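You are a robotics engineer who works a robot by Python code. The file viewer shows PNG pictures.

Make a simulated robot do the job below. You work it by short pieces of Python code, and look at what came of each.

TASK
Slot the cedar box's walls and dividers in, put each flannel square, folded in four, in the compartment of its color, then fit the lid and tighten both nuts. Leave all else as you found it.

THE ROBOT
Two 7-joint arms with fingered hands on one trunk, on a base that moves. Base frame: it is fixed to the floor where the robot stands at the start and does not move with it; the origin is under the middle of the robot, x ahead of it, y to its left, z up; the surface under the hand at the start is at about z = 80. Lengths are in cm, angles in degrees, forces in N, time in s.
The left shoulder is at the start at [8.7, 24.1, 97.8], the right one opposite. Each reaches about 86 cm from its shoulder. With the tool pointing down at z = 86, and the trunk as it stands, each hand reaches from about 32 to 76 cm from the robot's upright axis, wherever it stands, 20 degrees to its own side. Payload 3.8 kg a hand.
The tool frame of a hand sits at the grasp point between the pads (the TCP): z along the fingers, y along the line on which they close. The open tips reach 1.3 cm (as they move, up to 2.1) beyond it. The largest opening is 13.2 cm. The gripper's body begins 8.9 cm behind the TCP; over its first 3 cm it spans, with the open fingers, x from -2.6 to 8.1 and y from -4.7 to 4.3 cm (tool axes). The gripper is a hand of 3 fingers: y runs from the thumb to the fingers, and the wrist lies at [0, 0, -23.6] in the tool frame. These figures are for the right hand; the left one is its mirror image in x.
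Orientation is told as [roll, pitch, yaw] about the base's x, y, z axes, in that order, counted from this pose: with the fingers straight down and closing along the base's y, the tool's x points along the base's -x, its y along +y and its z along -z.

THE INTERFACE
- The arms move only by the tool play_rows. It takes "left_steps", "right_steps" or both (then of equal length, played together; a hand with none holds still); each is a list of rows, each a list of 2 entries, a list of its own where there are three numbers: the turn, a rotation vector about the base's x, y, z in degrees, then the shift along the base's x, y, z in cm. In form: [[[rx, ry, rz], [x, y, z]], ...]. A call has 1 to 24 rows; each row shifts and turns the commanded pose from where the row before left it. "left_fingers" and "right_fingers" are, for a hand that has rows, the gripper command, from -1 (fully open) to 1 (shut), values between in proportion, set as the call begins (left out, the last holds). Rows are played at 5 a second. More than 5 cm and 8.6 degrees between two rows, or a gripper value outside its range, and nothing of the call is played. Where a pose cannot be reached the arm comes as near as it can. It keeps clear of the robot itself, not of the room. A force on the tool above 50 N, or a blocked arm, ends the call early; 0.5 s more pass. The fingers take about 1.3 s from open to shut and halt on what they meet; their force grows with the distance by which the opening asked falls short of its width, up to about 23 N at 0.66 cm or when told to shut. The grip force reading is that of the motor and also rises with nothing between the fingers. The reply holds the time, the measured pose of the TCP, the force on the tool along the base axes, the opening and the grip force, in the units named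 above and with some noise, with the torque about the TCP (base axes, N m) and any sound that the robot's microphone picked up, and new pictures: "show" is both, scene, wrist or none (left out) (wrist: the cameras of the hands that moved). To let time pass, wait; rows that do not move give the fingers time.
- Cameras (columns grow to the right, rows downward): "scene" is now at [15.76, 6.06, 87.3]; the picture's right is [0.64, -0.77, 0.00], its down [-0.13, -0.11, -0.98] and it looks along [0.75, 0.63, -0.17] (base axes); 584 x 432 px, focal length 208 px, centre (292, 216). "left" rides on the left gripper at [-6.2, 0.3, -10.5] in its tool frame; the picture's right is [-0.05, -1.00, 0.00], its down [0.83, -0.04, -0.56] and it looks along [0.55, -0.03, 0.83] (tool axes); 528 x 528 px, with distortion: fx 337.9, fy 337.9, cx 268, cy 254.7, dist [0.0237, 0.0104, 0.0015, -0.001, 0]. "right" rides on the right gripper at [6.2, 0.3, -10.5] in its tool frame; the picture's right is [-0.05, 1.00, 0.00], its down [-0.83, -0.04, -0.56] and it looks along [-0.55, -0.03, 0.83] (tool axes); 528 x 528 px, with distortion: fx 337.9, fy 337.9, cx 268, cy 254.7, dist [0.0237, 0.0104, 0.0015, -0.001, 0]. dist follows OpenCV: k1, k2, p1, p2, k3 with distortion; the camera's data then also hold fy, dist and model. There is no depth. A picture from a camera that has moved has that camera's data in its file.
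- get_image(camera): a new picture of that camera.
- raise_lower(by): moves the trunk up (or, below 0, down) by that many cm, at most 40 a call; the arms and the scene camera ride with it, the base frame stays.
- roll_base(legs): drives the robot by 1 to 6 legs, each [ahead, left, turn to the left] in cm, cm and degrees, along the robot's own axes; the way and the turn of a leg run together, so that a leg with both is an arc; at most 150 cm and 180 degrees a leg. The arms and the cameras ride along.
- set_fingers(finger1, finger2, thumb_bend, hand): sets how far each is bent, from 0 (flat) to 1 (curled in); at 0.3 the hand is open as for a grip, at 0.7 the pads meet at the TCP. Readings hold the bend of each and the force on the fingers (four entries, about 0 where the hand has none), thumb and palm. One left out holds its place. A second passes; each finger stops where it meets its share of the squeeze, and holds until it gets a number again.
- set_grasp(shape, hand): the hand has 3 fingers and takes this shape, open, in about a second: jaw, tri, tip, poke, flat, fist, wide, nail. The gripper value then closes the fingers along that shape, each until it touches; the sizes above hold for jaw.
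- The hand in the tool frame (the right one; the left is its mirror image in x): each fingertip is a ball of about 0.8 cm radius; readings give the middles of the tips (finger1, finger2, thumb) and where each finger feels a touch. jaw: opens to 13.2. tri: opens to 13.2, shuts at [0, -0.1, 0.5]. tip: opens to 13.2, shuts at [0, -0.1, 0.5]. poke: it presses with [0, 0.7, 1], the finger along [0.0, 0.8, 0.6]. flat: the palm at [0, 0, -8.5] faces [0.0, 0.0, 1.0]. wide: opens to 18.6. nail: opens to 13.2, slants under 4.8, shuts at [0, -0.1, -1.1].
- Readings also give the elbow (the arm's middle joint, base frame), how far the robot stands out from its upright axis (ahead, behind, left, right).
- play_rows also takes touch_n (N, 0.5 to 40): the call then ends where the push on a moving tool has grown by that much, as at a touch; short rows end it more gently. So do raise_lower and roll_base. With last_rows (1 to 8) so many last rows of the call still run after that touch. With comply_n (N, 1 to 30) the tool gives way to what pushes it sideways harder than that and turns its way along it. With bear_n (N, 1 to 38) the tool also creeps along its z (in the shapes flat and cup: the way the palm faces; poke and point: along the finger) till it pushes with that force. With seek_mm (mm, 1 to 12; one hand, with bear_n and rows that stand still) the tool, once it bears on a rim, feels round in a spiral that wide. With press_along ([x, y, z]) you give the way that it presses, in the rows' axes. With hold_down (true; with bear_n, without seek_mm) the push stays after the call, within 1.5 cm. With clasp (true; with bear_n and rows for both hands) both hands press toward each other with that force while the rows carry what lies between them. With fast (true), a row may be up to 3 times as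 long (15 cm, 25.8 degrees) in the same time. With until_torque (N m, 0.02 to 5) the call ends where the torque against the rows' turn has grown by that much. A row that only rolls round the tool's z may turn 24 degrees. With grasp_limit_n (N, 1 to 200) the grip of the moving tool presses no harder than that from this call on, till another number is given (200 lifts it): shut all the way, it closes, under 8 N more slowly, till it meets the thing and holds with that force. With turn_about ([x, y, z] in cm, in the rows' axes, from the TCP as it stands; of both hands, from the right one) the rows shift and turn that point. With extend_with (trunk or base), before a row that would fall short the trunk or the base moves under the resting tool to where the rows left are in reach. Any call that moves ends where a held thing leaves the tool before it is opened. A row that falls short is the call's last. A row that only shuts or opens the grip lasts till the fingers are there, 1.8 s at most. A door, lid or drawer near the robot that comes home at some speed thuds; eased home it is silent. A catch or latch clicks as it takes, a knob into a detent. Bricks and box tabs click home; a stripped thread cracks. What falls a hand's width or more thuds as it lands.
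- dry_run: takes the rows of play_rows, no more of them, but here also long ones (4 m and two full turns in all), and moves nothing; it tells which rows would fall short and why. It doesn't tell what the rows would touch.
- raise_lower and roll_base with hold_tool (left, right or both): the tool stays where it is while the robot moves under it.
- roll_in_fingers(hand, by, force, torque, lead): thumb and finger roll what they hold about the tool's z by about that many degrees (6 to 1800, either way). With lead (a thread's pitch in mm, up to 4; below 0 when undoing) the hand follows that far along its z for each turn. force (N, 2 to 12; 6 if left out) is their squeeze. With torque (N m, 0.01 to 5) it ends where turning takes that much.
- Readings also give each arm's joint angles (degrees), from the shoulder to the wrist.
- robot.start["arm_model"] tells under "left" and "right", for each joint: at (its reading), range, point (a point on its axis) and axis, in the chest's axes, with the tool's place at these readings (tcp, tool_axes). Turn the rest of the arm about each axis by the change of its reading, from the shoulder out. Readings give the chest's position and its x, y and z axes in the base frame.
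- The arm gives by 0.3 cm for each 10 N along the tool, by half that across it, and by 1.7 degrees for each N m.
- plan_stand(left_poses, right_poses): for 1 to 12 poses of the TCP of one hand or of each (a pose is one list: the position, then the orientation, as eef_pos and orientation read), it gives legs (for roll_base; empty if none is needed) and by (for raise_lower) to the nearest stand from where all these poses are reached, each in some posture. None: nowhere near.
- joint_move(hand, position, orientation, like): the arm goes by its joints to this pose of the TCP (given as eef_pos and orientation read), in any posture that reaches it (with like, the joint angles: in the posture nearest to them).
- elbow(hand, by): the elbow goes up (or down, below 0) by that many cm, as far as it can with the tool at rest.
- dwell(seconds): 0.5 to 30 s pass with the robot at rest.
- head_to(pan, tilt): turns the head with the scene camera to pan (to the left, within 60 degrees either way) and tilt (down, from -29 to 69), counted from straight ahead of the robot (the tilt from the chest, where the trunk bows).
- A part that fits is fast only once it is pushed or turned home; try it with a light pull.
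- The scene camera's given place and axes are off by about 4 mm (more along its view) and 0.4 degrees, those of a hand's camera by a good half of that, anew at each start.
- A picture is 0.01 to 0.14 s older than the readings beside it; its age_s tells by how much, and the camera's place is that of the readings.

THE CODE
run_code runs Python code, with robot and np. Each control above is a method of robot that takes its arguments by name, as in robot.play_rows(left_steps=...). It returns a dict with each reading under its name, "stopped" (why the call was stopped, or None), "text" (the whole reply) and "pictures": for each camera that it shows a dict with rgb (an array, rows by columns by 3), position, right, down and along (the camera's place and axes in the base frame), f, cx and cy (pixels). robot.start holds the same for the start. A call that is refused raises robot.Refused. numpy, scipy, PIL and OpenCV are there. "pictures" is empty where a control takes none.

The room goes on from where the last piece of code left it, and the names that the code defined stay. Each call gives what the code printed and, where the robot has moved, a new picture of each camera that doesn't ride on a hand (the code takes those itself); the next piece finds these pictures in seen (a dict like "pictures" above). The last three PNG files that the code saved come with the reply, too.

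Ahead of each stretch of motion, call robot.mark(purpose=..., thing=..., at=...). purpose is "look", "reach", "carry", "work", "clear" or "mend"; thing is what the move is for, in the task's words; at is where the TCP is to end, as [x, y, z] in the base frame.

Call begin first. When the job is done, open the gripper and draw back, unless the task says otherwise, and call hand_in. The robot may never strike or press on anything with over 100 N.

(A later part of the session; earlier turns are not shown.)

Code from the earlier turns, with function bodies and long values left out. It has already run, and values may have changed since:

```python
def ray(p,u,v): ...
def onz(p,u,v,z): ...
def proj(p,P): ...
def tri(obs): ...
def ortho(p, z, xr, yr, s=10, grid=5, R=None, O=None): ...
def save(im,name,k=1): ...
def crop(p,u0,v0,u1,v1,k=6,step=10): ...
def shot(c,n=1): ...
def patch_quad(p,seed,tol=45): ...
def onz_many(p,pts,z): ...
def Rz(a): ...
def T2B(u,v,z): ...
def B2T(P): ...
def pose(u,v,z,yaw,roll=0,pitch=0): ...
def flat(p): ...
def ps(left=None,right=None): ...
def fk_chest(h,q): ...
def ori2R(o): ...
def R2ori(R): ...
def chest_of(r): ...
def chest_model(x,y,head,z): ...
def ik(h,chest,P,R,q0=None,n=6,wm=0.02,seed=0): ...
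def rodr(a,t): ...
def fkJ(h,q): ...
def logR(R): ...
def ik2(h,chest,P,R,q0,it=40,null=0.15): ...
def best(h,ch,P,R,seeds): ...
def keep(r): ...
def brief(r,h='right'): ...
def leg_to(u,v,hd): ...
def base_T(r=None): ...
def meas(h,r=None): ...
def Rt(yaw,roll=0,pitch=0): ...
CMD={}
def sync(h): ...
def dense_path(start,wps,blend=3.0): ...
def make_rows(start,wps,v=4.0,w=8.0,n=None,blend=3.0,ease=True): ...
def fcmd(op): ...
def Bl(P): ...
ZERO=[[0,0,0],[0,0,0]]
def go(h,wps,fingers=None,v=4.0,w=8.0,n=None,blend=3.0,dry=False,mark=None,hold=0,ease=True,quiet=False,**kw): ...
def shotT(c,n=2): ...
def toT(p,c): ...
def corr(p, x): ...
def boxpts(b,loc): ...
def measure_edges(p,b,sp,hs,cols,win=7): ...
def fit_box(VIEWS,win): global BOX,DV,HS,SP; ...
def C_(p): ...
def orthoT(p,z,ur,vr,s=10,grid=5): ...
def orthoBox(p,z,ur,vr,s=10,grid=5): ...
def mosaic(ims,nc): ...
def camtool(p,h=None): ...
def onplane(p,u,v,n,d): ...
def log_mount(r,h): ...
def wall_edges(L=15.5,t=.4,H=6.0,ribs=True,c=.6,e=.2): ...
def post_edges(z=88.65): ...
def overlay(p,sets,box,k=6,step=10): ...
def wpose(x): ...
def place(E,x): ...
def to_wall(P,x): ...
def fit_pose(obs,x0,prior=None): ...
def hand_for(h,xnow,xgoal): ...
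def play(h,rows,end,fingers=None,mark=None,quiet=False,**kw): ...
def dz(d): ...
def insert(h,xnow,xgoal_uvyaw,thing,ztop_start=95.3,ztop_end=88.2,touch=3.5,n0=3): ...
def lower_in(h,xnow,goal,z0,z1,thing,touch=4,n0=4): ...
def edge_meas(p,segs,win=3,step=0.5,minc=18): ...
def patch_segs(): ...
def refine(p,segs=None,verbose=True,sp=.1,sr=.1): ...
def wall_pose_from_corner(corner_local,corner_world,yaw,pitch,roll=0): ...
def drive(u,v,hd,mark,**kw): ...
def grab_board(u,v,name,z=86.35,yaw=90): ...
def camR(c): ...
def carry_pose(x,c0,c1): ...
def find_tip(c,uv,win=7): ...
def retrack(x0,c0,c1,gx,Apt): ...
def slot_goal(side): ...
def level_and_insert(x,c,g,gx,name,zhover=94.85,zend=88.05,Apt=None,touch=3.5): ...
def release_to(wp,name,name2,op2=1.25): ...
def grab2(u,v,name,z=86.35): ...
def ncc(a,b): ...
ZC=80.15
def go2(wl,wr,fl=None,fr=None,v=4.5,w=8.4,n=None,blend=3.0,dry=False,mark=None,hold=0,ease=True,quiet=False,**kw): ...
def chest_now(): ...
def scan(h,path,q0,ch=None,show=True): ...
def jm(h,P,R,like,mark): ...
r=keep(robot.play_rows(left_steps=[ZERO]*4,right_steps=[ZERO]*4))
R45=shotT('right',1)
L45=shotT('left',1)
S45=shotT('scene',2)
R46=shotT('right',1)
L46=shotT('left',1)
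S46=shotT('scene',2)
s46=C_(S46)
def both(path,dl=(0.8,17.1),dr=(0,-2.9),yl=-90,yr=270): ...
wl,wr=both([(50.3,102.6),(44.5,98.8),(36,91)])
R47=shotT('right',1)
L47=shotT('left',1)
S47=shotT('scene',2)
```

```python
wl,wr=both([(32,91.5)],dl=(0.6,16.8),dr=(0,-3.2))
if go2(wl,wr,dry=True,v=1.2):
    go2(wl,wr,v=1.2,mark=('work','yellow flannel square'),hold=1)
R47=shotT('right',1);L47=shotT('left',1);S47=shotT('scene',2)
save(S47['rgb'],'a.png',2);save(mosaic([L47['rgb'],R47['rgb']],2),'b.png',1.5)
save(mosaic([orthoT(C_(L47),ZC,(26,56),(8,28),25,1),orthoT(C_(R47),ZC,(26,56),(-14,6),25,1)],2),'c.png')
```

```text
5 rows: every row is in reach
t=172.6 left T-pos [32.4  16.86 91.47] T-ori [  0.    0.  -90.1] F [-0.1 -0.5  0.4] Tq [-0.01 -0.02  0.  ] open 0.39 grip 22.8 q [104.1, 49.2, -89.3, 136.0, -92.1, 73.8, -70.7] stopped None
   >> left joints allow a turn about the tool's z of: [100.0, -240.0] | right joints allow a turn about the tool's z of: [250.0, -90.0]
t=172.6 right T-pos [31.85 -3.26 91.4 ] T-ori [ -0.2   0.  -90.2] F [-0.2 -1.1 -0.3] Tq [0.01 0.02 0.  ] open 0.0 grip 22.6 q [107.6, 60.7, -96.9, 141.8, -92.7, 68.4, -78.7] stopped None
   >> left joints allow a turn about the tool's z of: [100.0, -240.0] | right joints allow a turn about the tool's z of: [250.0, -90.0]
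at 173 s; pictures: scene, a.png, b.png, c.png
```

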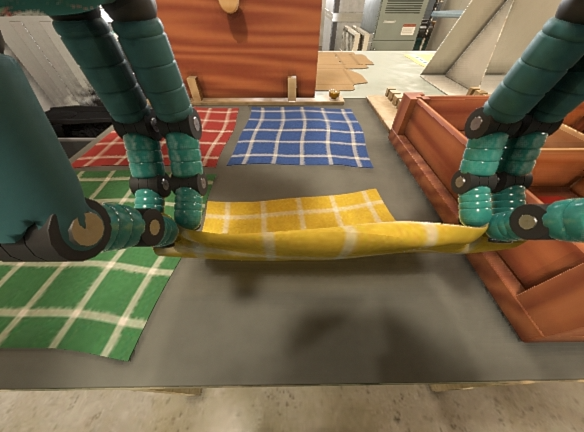

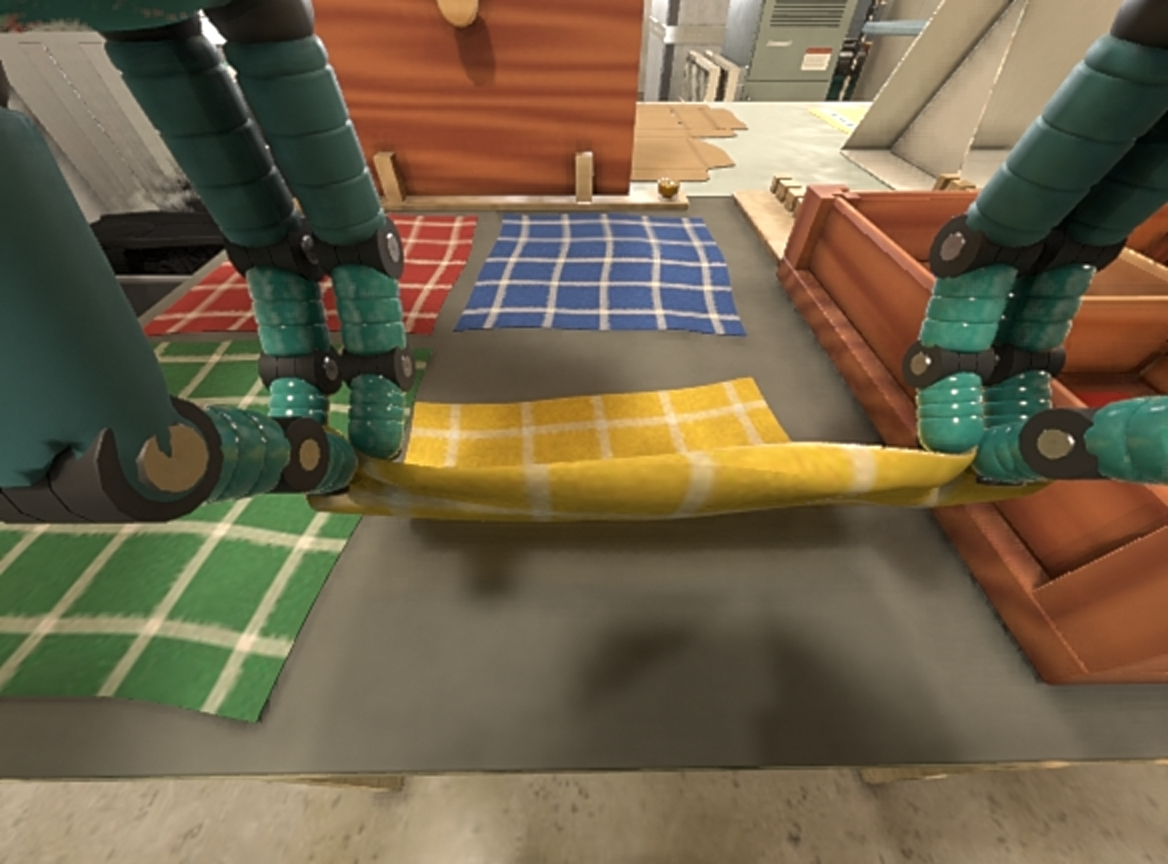

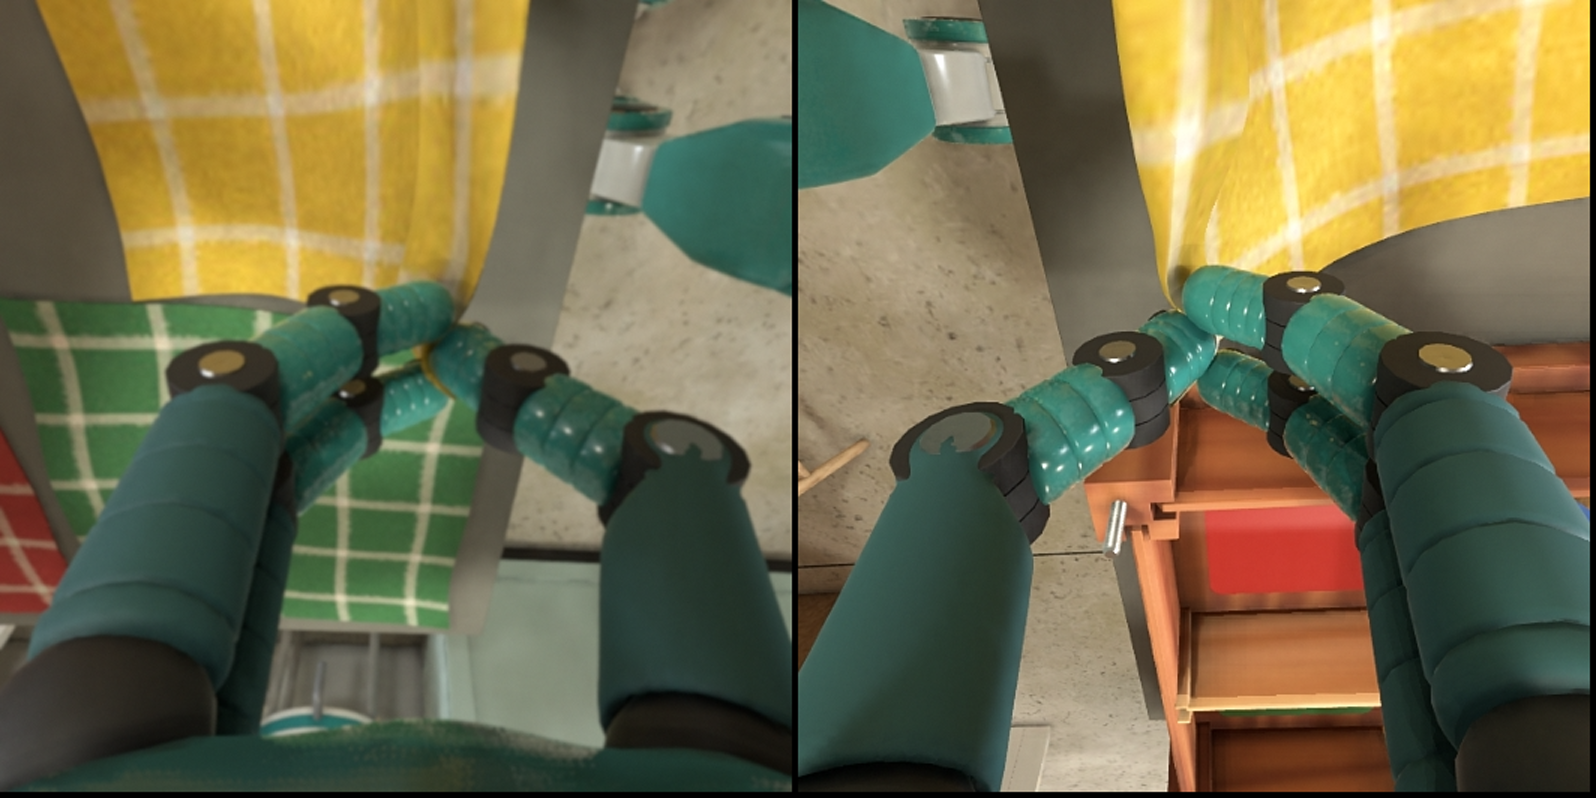

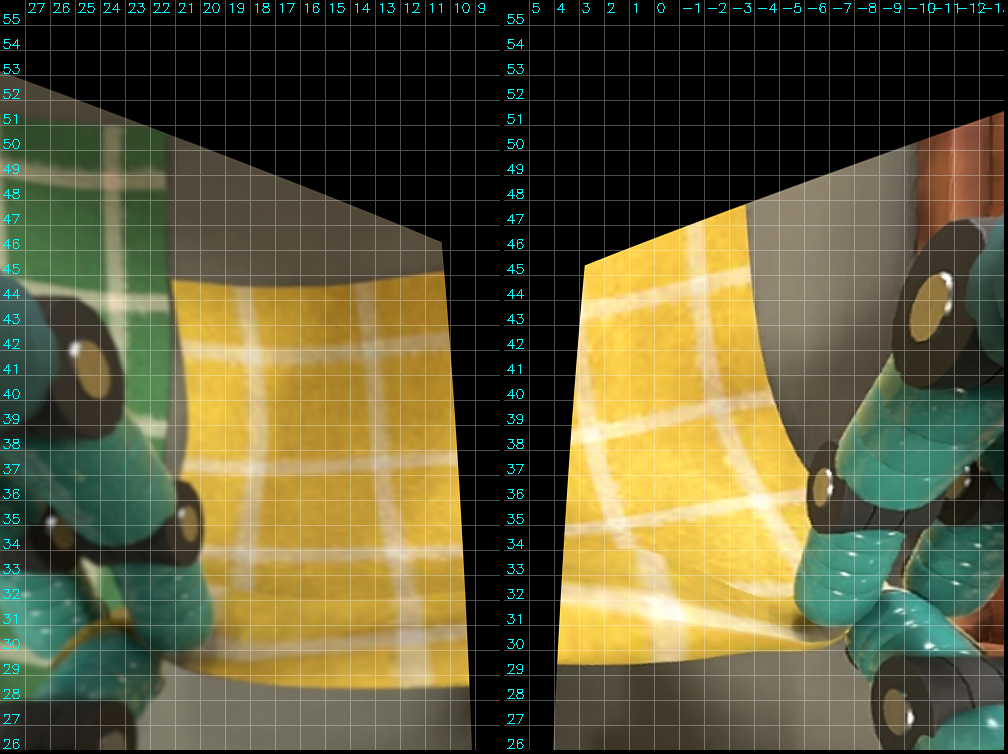

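```python
wl=[((32.2,17.4,88.3),Rt(-87)),((36.6,18,86.6),Rt(-84)),((40.9,18.3,82.3),Rt(-83.6))]
wr=[((34,-2.6,88.3),Rt(273)),((38.6,-2,86.6),Rt(276)),((42.8,-1.7,82.3),Rt(276.4))]
if go2(wl,wr,dry=True,v=1.6,blend=2):
    go2(wl,wr,v=1.6,blend=2,mark=('work','yellow flannel square'),hold=1)
R48=shotT('right',1);L48=shotT('left',1);S48=shotT('scene',2)
save(crop(S48,130,120,470,330,4),'a.png');save(mosaic([L48['rgb'],R48['rgb']],2),'b.png',1.5)
save(orthoT(C_(S48),ZC+.2,(26,56),(-10,28),25,1),'c.png')
```

```text
11 rows: every row is in reach
t=175.4 left T-pos [40.79 18.53 82.28] T-ori [  0.1   0.  -83.5] F [-0.4 -1.2  0.4] Tq [ 0.   -0.01 -0.01] open 0.39 grip 22.5 q [93.6, 47.9, -95.4, 117.9, -101.0, 68.1, -80.6] stopped None
   >> left joints allow a turn about the tool's z of: [90.0, -260.0] | right joints allow a turn about the tool's z of: [280.0, -70.0]
t=175.4 right T-pos [42.67 -1.79 82.12] T-ori [ -0.1  -0.1 -83.4] F [ 0.  -0.4  1.7] Tq [ 0.02  0.02 -0.02] open 0.0 grip 22.5 q [97.9, 50.3, -101.3, 114.8, -96.8, 62.6, -102.0] stopped None
   >> left joints allow a turn about the tool's z of: [90.0, -260.0] | right joints allow a turn about the tool's z of: [280.0, -70.0]
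at 176 s; pictures: scene, a.png, b.png, c.png
```

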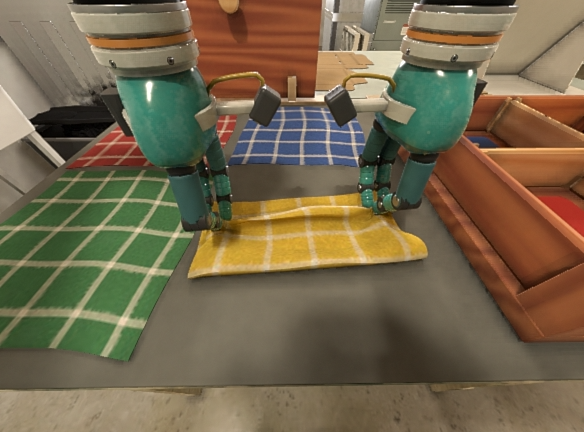

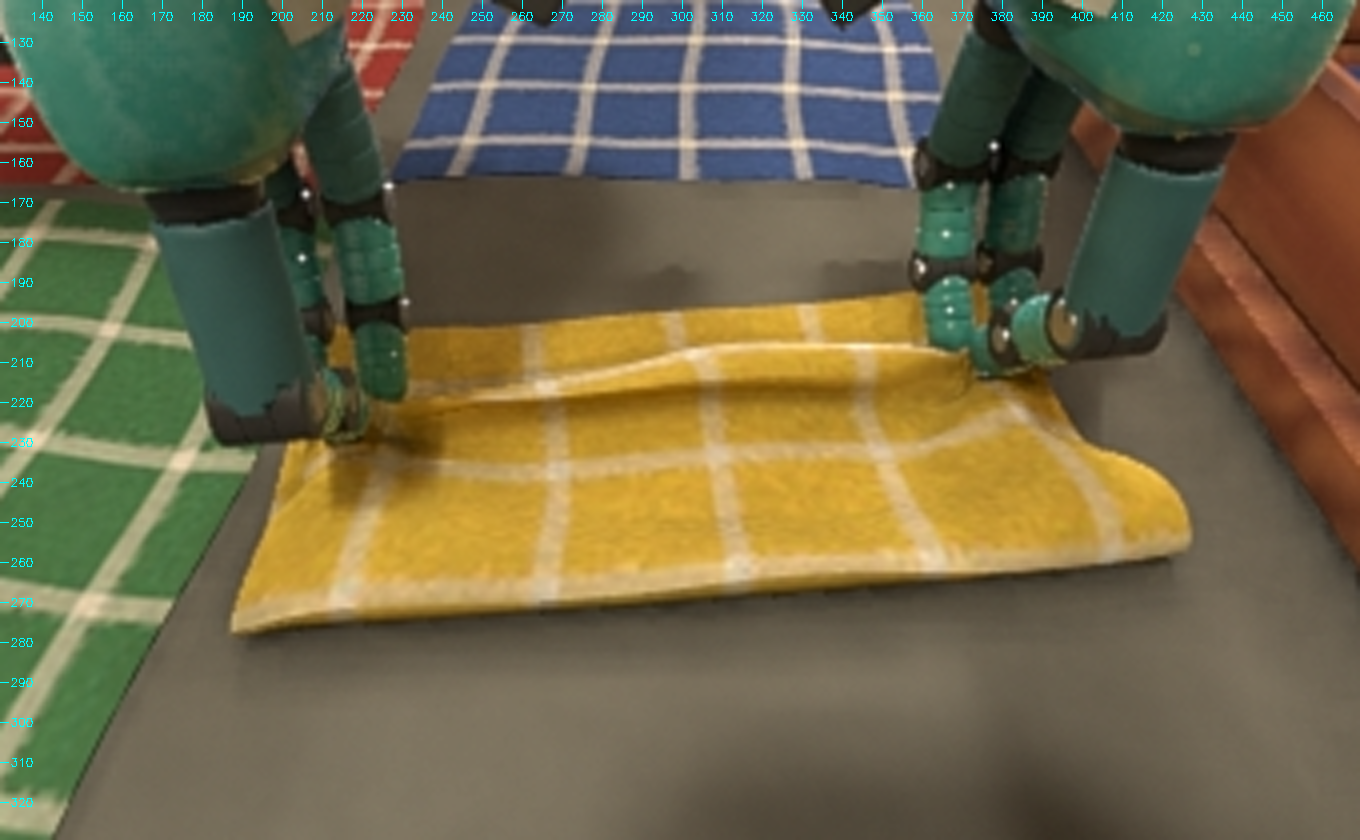

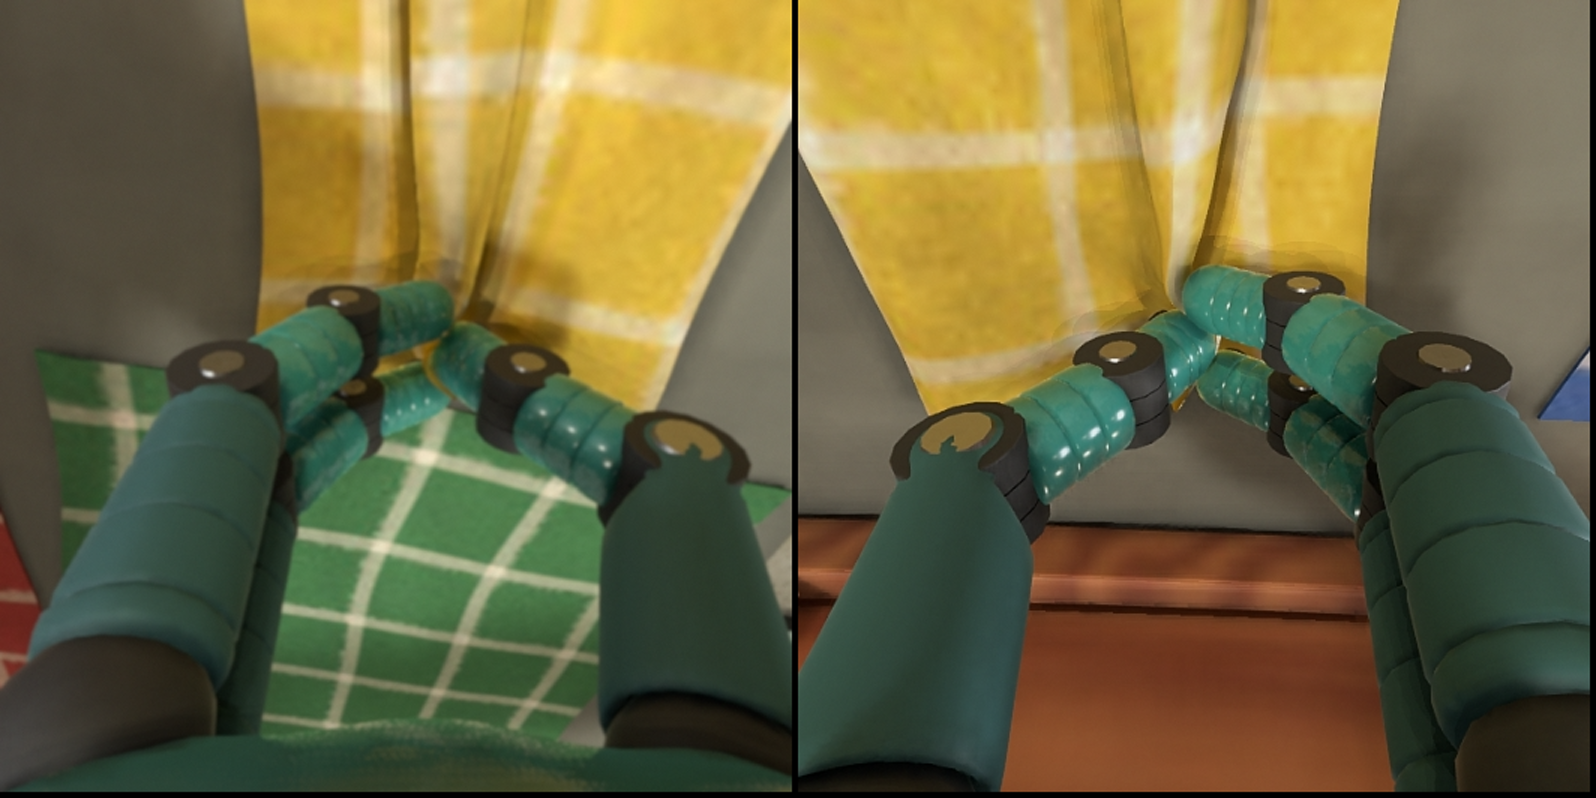

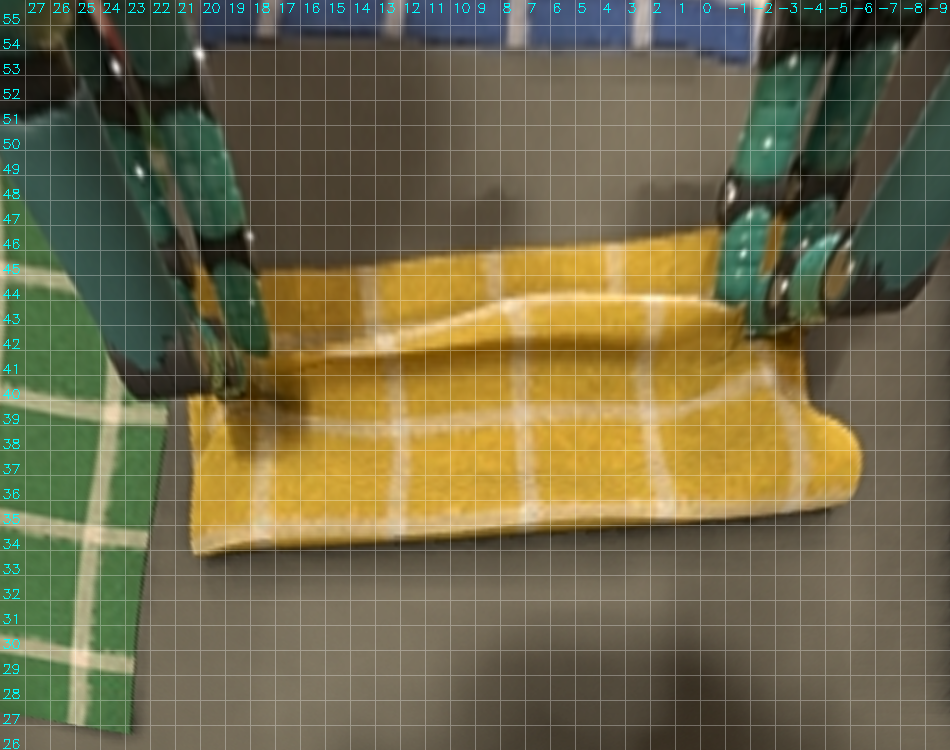

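```python
wl=[((41.6,18.4,84.3),Rt(-83.6)),((43.8,18.6,83.9),Rt(-83.6)),((41.9,18.4,82.2),Rt(-83.6))]
wr=[((43.3,-1.65,84.3),Rt(276.4)),((45.4,-1.45,83.9),Rt(276.4)),((43.5,-1.65,82.2),Rt(276.4))]
go2(wl,wr,v=1.0,blend=.7,mark=('work','yellow flannel square'),hold=1)
R49=shotT('right',1);L49=shotT('left',1);S49=shotT('scene',2)
save(crop(S49,130,120,470,330,4),'a.png');save(mosaic([L49['rgb'],R49['rgb']],2),'b.png',1.5)
```

```text
t=177.7 left T-pos [41.77 18.44 82.02] T-ori [ -0.1   0.  -83.5] F [ 0.1 -0.4 -0.1] Tq [-0.    0.04  0.01] open 0.39 grip 23.6 q [93.8, 47.5, -95.9, 115.3, -99.6, 67.3, -83.2] stopped None
   >> left joints allow a turn about the tool's z of: [90.0, -260.0] | right joints allow a turn about the tool's z of: [280.0, -70.0]
t=177.7 right T-pos [43.3  -1.78 82.02] T-ori [ -0.1  -0.1 -83.4] F [-0.4  0.5  0.9] Tq [-0.03  0.   -0.02] open 0.0 grip 22.9 q [98.0, 49.6, -101.7, 113.0, -96.1, 62.1, -103.3] stopped None
   >> left joints allow a turn about the tool's z of: [90.0, -260.0] | right joints allow a turn about the tool's z of: [280.0, -70.0]
at 178 s; pictures: scene, a.png, b.png
```

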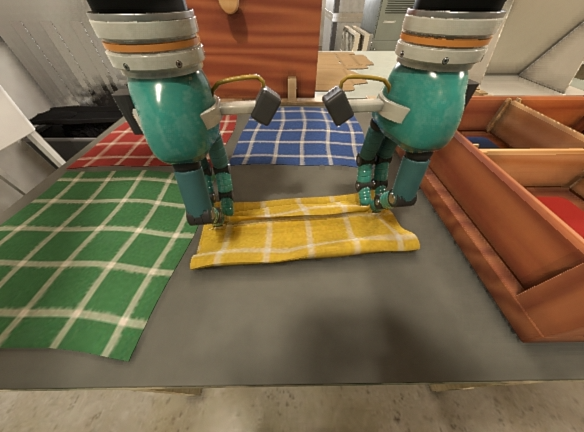

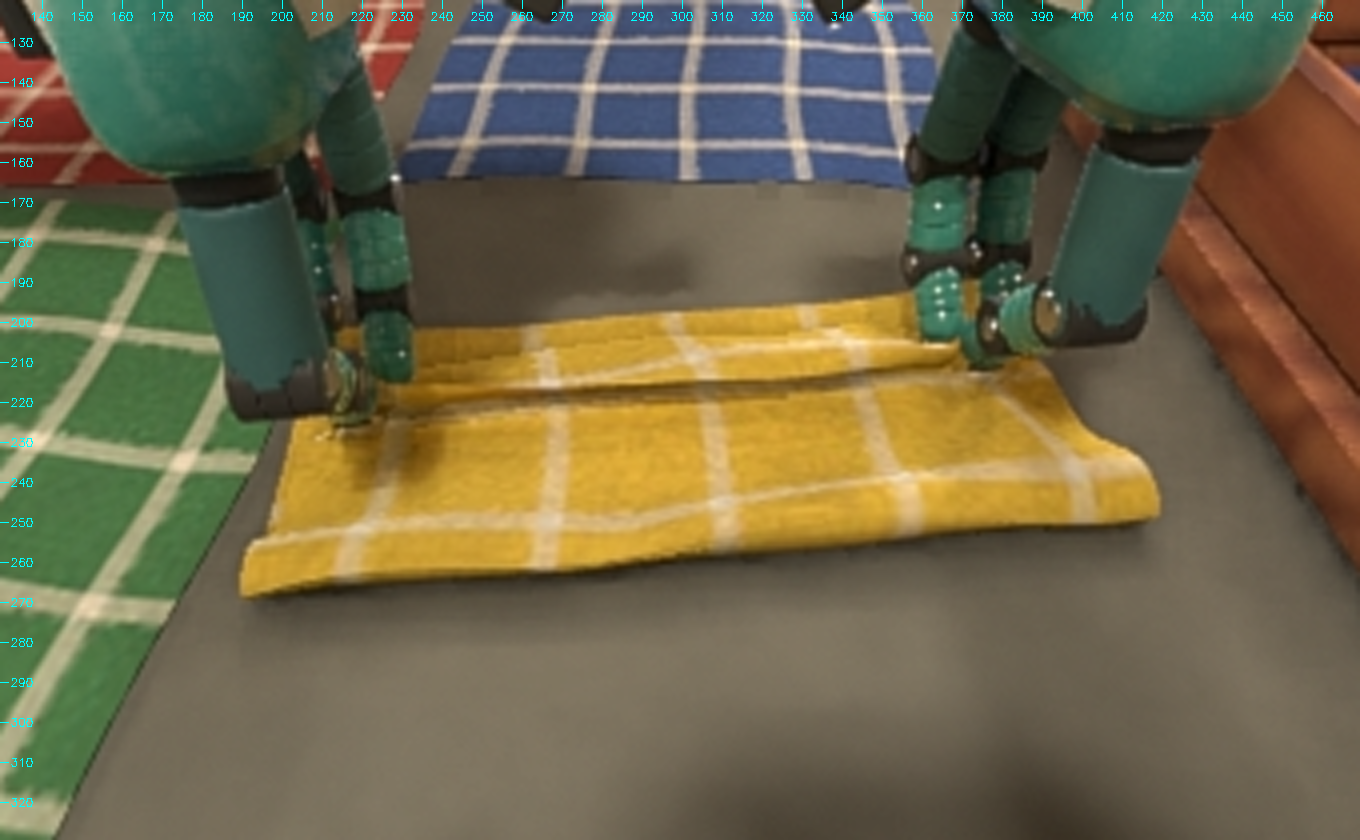

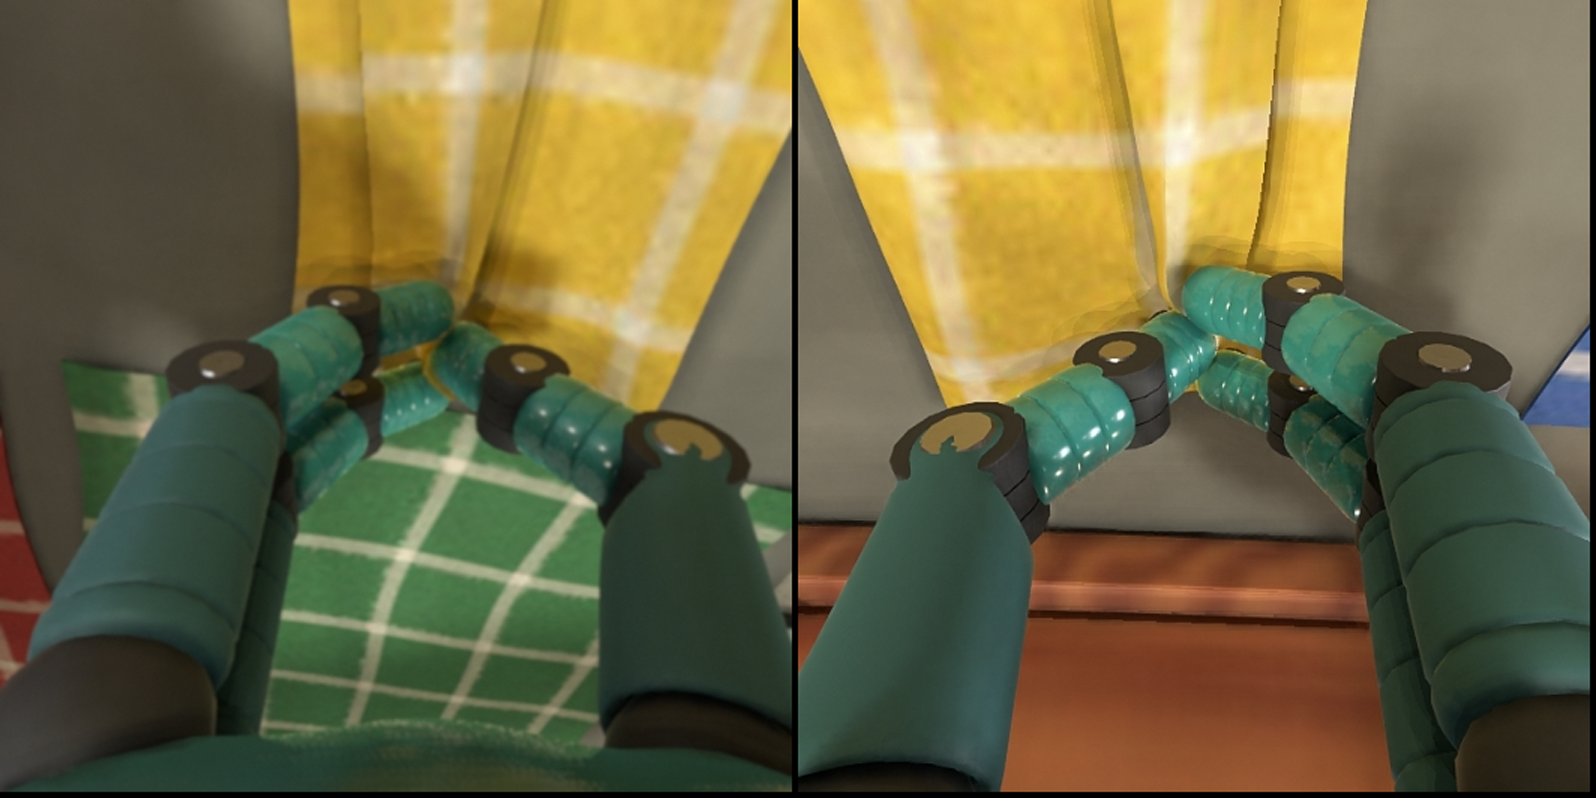

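```python
robot.mark(purpose='clear',thing='yellow flannel square',at=Bl((43.5,-1.65,88)))
rows=[ZERO]*6+[dz(.6),dz(1.4),dz(2.5),dz(1.5)]
r=keep(robot.play_rows(left_steps=rows,right_steps=rows,left_fingers=fcmd(4),right_fingers=fcmd(4))); brief(r,'left');brief(r)
for h in CMD: CMD[h]=(CMD[h][0]+[0,0,6],CMD[h][1])
R50=shotT('right',1);L50=shotT('left',1);S50=shotT('scene',2)
save(crop(S50,130,120,470,330,4),'a.png');save(mosaic([L50['rgb'],R50['rgb']],2),'b.png',1.5)
save(orthoT(C_(S50),ZC+.3,(26,56),(-10,28),25,1),'c.png')
```

```text
t=180.8 left T-pos [41.94 18.62 88.03] T-ori [ -0.1  -0.1 -83.5] F [-0.5  0.   0.9] Tq [-0.04 -0.   -0.01] open 3.94 grip 0.0 q [99.0, 51.3, -91.5, 118.9, -92.3, 71.6, -84.2] stopped None
   >> left joints allow a turn about the tool's z of: [80.0, -250.0] | right joints allow a turn about the tool's z of: [270.0, -60.0]
t=180.8 right T-pos [43.28 -1.86 87.87] T-ori [ -0.1  -0.1 -83.4] F [0.2 0.  1. ] Tq [-0.03 -0.04  0.01] open 4.07 grip 0.0 q [103.2, 53.8, -97.8, 116.8, -89.4, 66.8, -104.7] stopped None
   >> left joints allow a turn about the tool's z of: [80.0, -250.0] | right joints allow a turn about the tool's z of: [270.0, -60.0]
at 181 s; pictures: scene, a.png, b.png, c.png
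```

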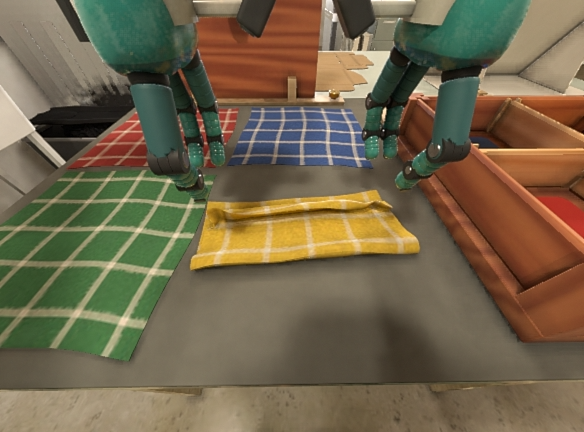

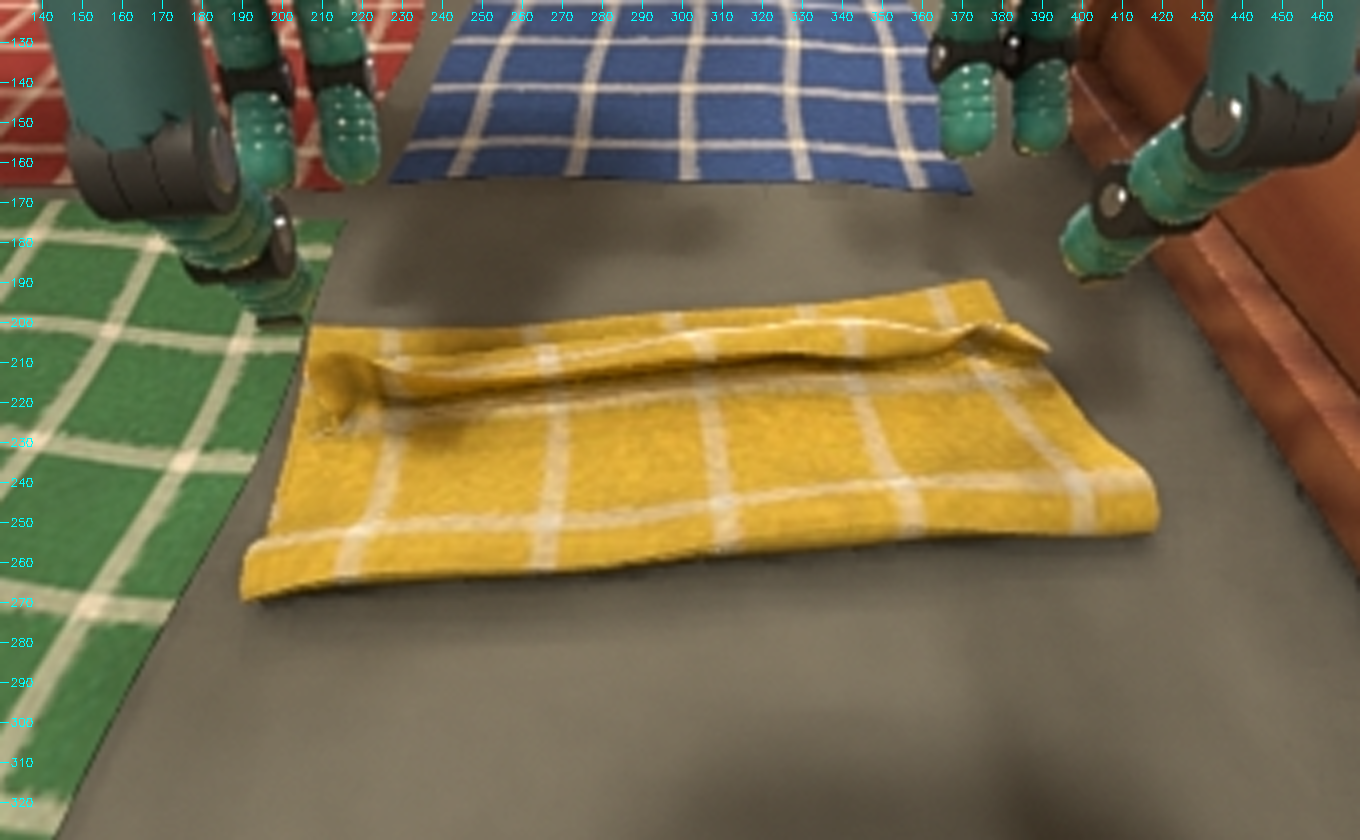

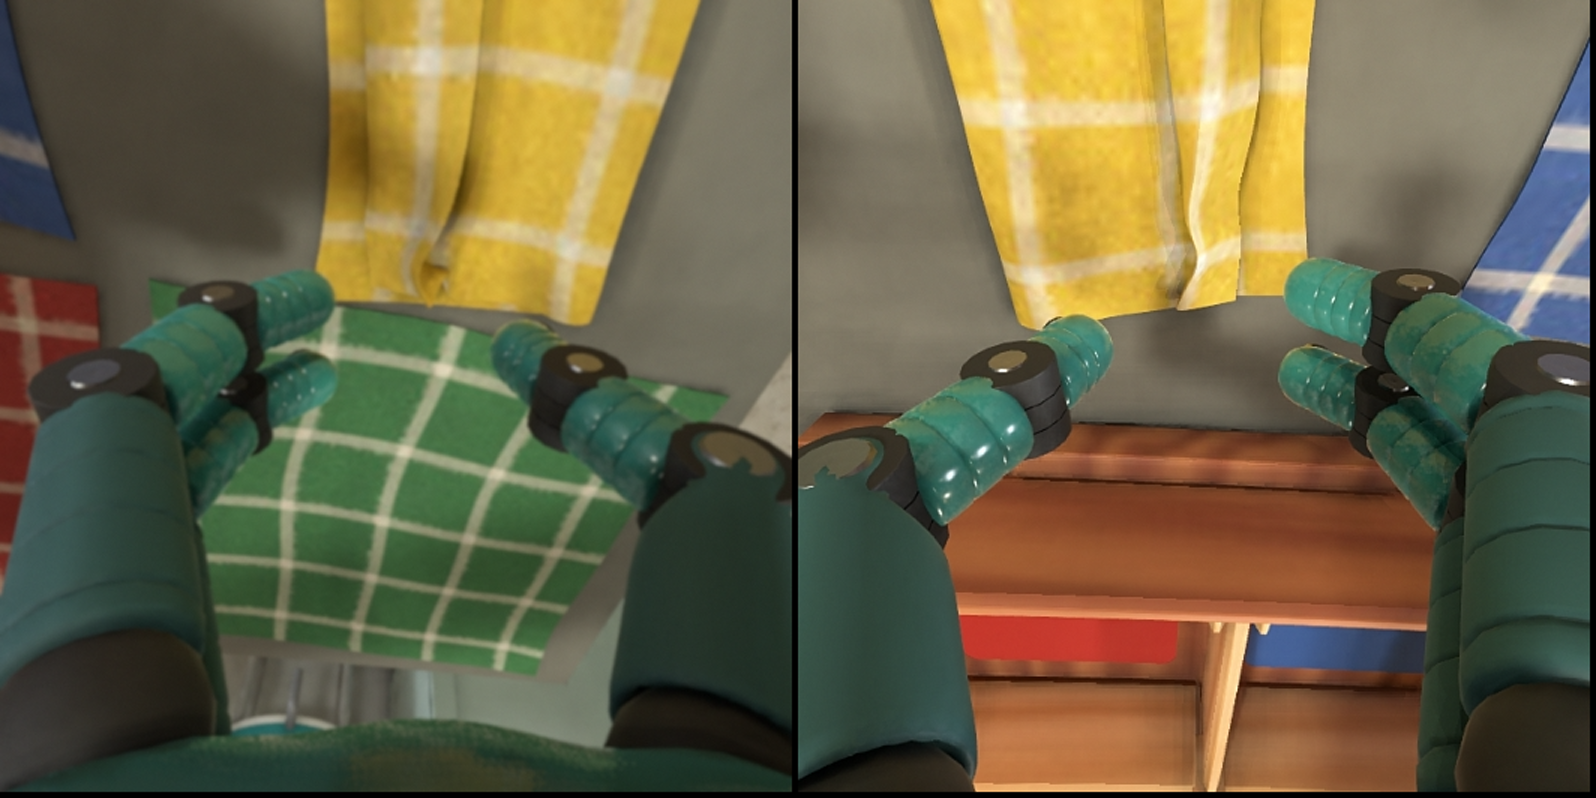

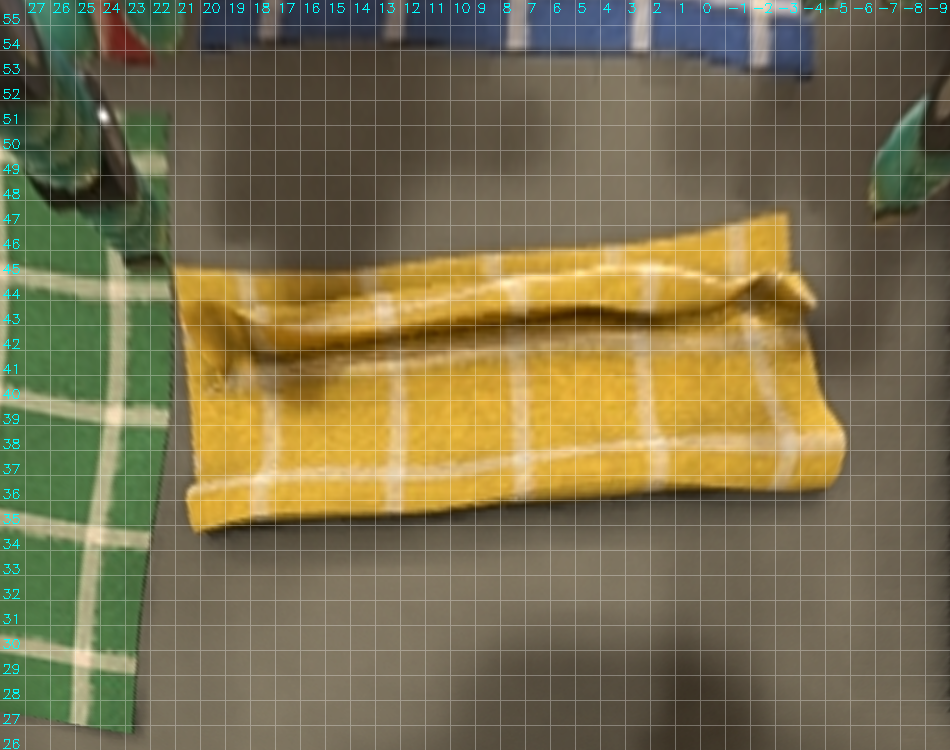

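```python
save(mosaic([orthoT(C_(L50),80.5,(32,50),(9,24),40,1),orthoT(C_(R50),80.5,(32,50),(-8,7),40,1)],2),'c.png')
```

```text
at 181 s; pictures: c.png
```

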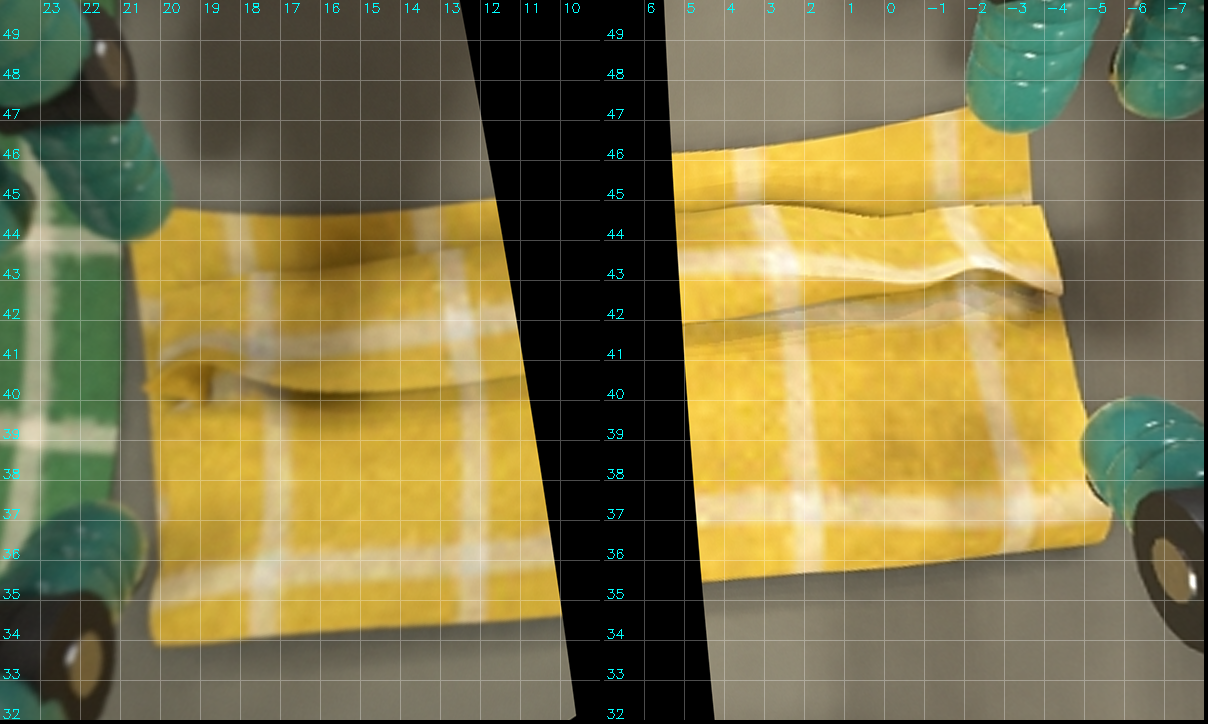

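```python
go2([((40.2,17.5,82.3),Rt(-84))],[((41.4,-1.2,82.3),Rt(276))],v=2,mark=('mend','yellow flannel square'),quiet=True)
r=keep(robot.play_rows(left_steps=[ZERO]*4,right_steps=[ZERO]*4,bear_n=3)); brief(r,'left');brief(r)
r=keep(robot.play_rows(left_steps=[ZERO]*8,right_steps=[ZERO]*8,bear_n=3,left_fingers=fcmd(8),right_fingers=fcmd(8))); brief(r,'left');brief(r)
sync('left');sync('right')
R51=shotT('right',1);L51=shotT('left',1);S51=shotT('scene',2)
save(crop(S51,130,120,470,330,4),'a.png');save(mosaic([L51['rgb'],R51['rgb']],2),'b.png',1.5)
```

```text
t=183.6 left T-pos [40.13 17.61 81.82] T-ori [ -0.1   0.1 -84. ] F [-0.7  0.6  0. ] Tq [-0.02 -0.    0.02] open 3.94 grip 0.0 q [93.8, 46.0, -96.6, 117.6, -101.2, 67.3, -79.7] stopped None
   >> left joints allow a turn about the tool's z of: [90.0, -270.0] | right joints allow a turn about the tool's z of: [270.0, -70.0]
t=183.6 right T-pos [41.28 -1.46 81.73] T-ori [ -0.1   0.2 -83.8] F [-0.7 -0.4  3. ] Tq [-0.04 -0.09  0.02] open 4.07 grip 0.0 q [97.5, 49.9, -102.2, 117.1, -98.9, 61.7, -98.4] stopped None
   >> left joints allow a turn about the tool's z of: [90.0, -270.0] | right joints allow a turn about the tool's z of: [270.0, -70.0]
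t=185.7 left T-pos [40.1  17.7  81.55] T-ori [  0.1   0.1 -84. ] F [-0.6  1.1  3.2] Tq [ 0.02 -0.18  0.03] open 8.08 grip 0.1 q [93.7, 45.9, -96.7, 117.6, -101.7, 67.3, -79.4] stopped None
   >> left joints allow a turn about the tool's z of: [90.0, -270.0] | right joints allow a turn about the tool's z of: [290.0, -70.0]
t=185.7 right T-pos [41.11 -1.56 81.56] T-ori [  0.1   0.4 -83.7] F [ 1.8 -0.3  2.5] Tq [ 0.03 -0.07 -0.02] open 5.75 grip 0.8 q [97.3, 49.9, -102.3, 117.1, -99.4, 61.5, -98.2] stopped None
   >> left joints allow a turn about the tool's z of: [90.0, -270.0] | right joints allow a turn about the tool's z of: [290.0, -70.0]
at 186 s; pictures: scene, a.png, b.png
```

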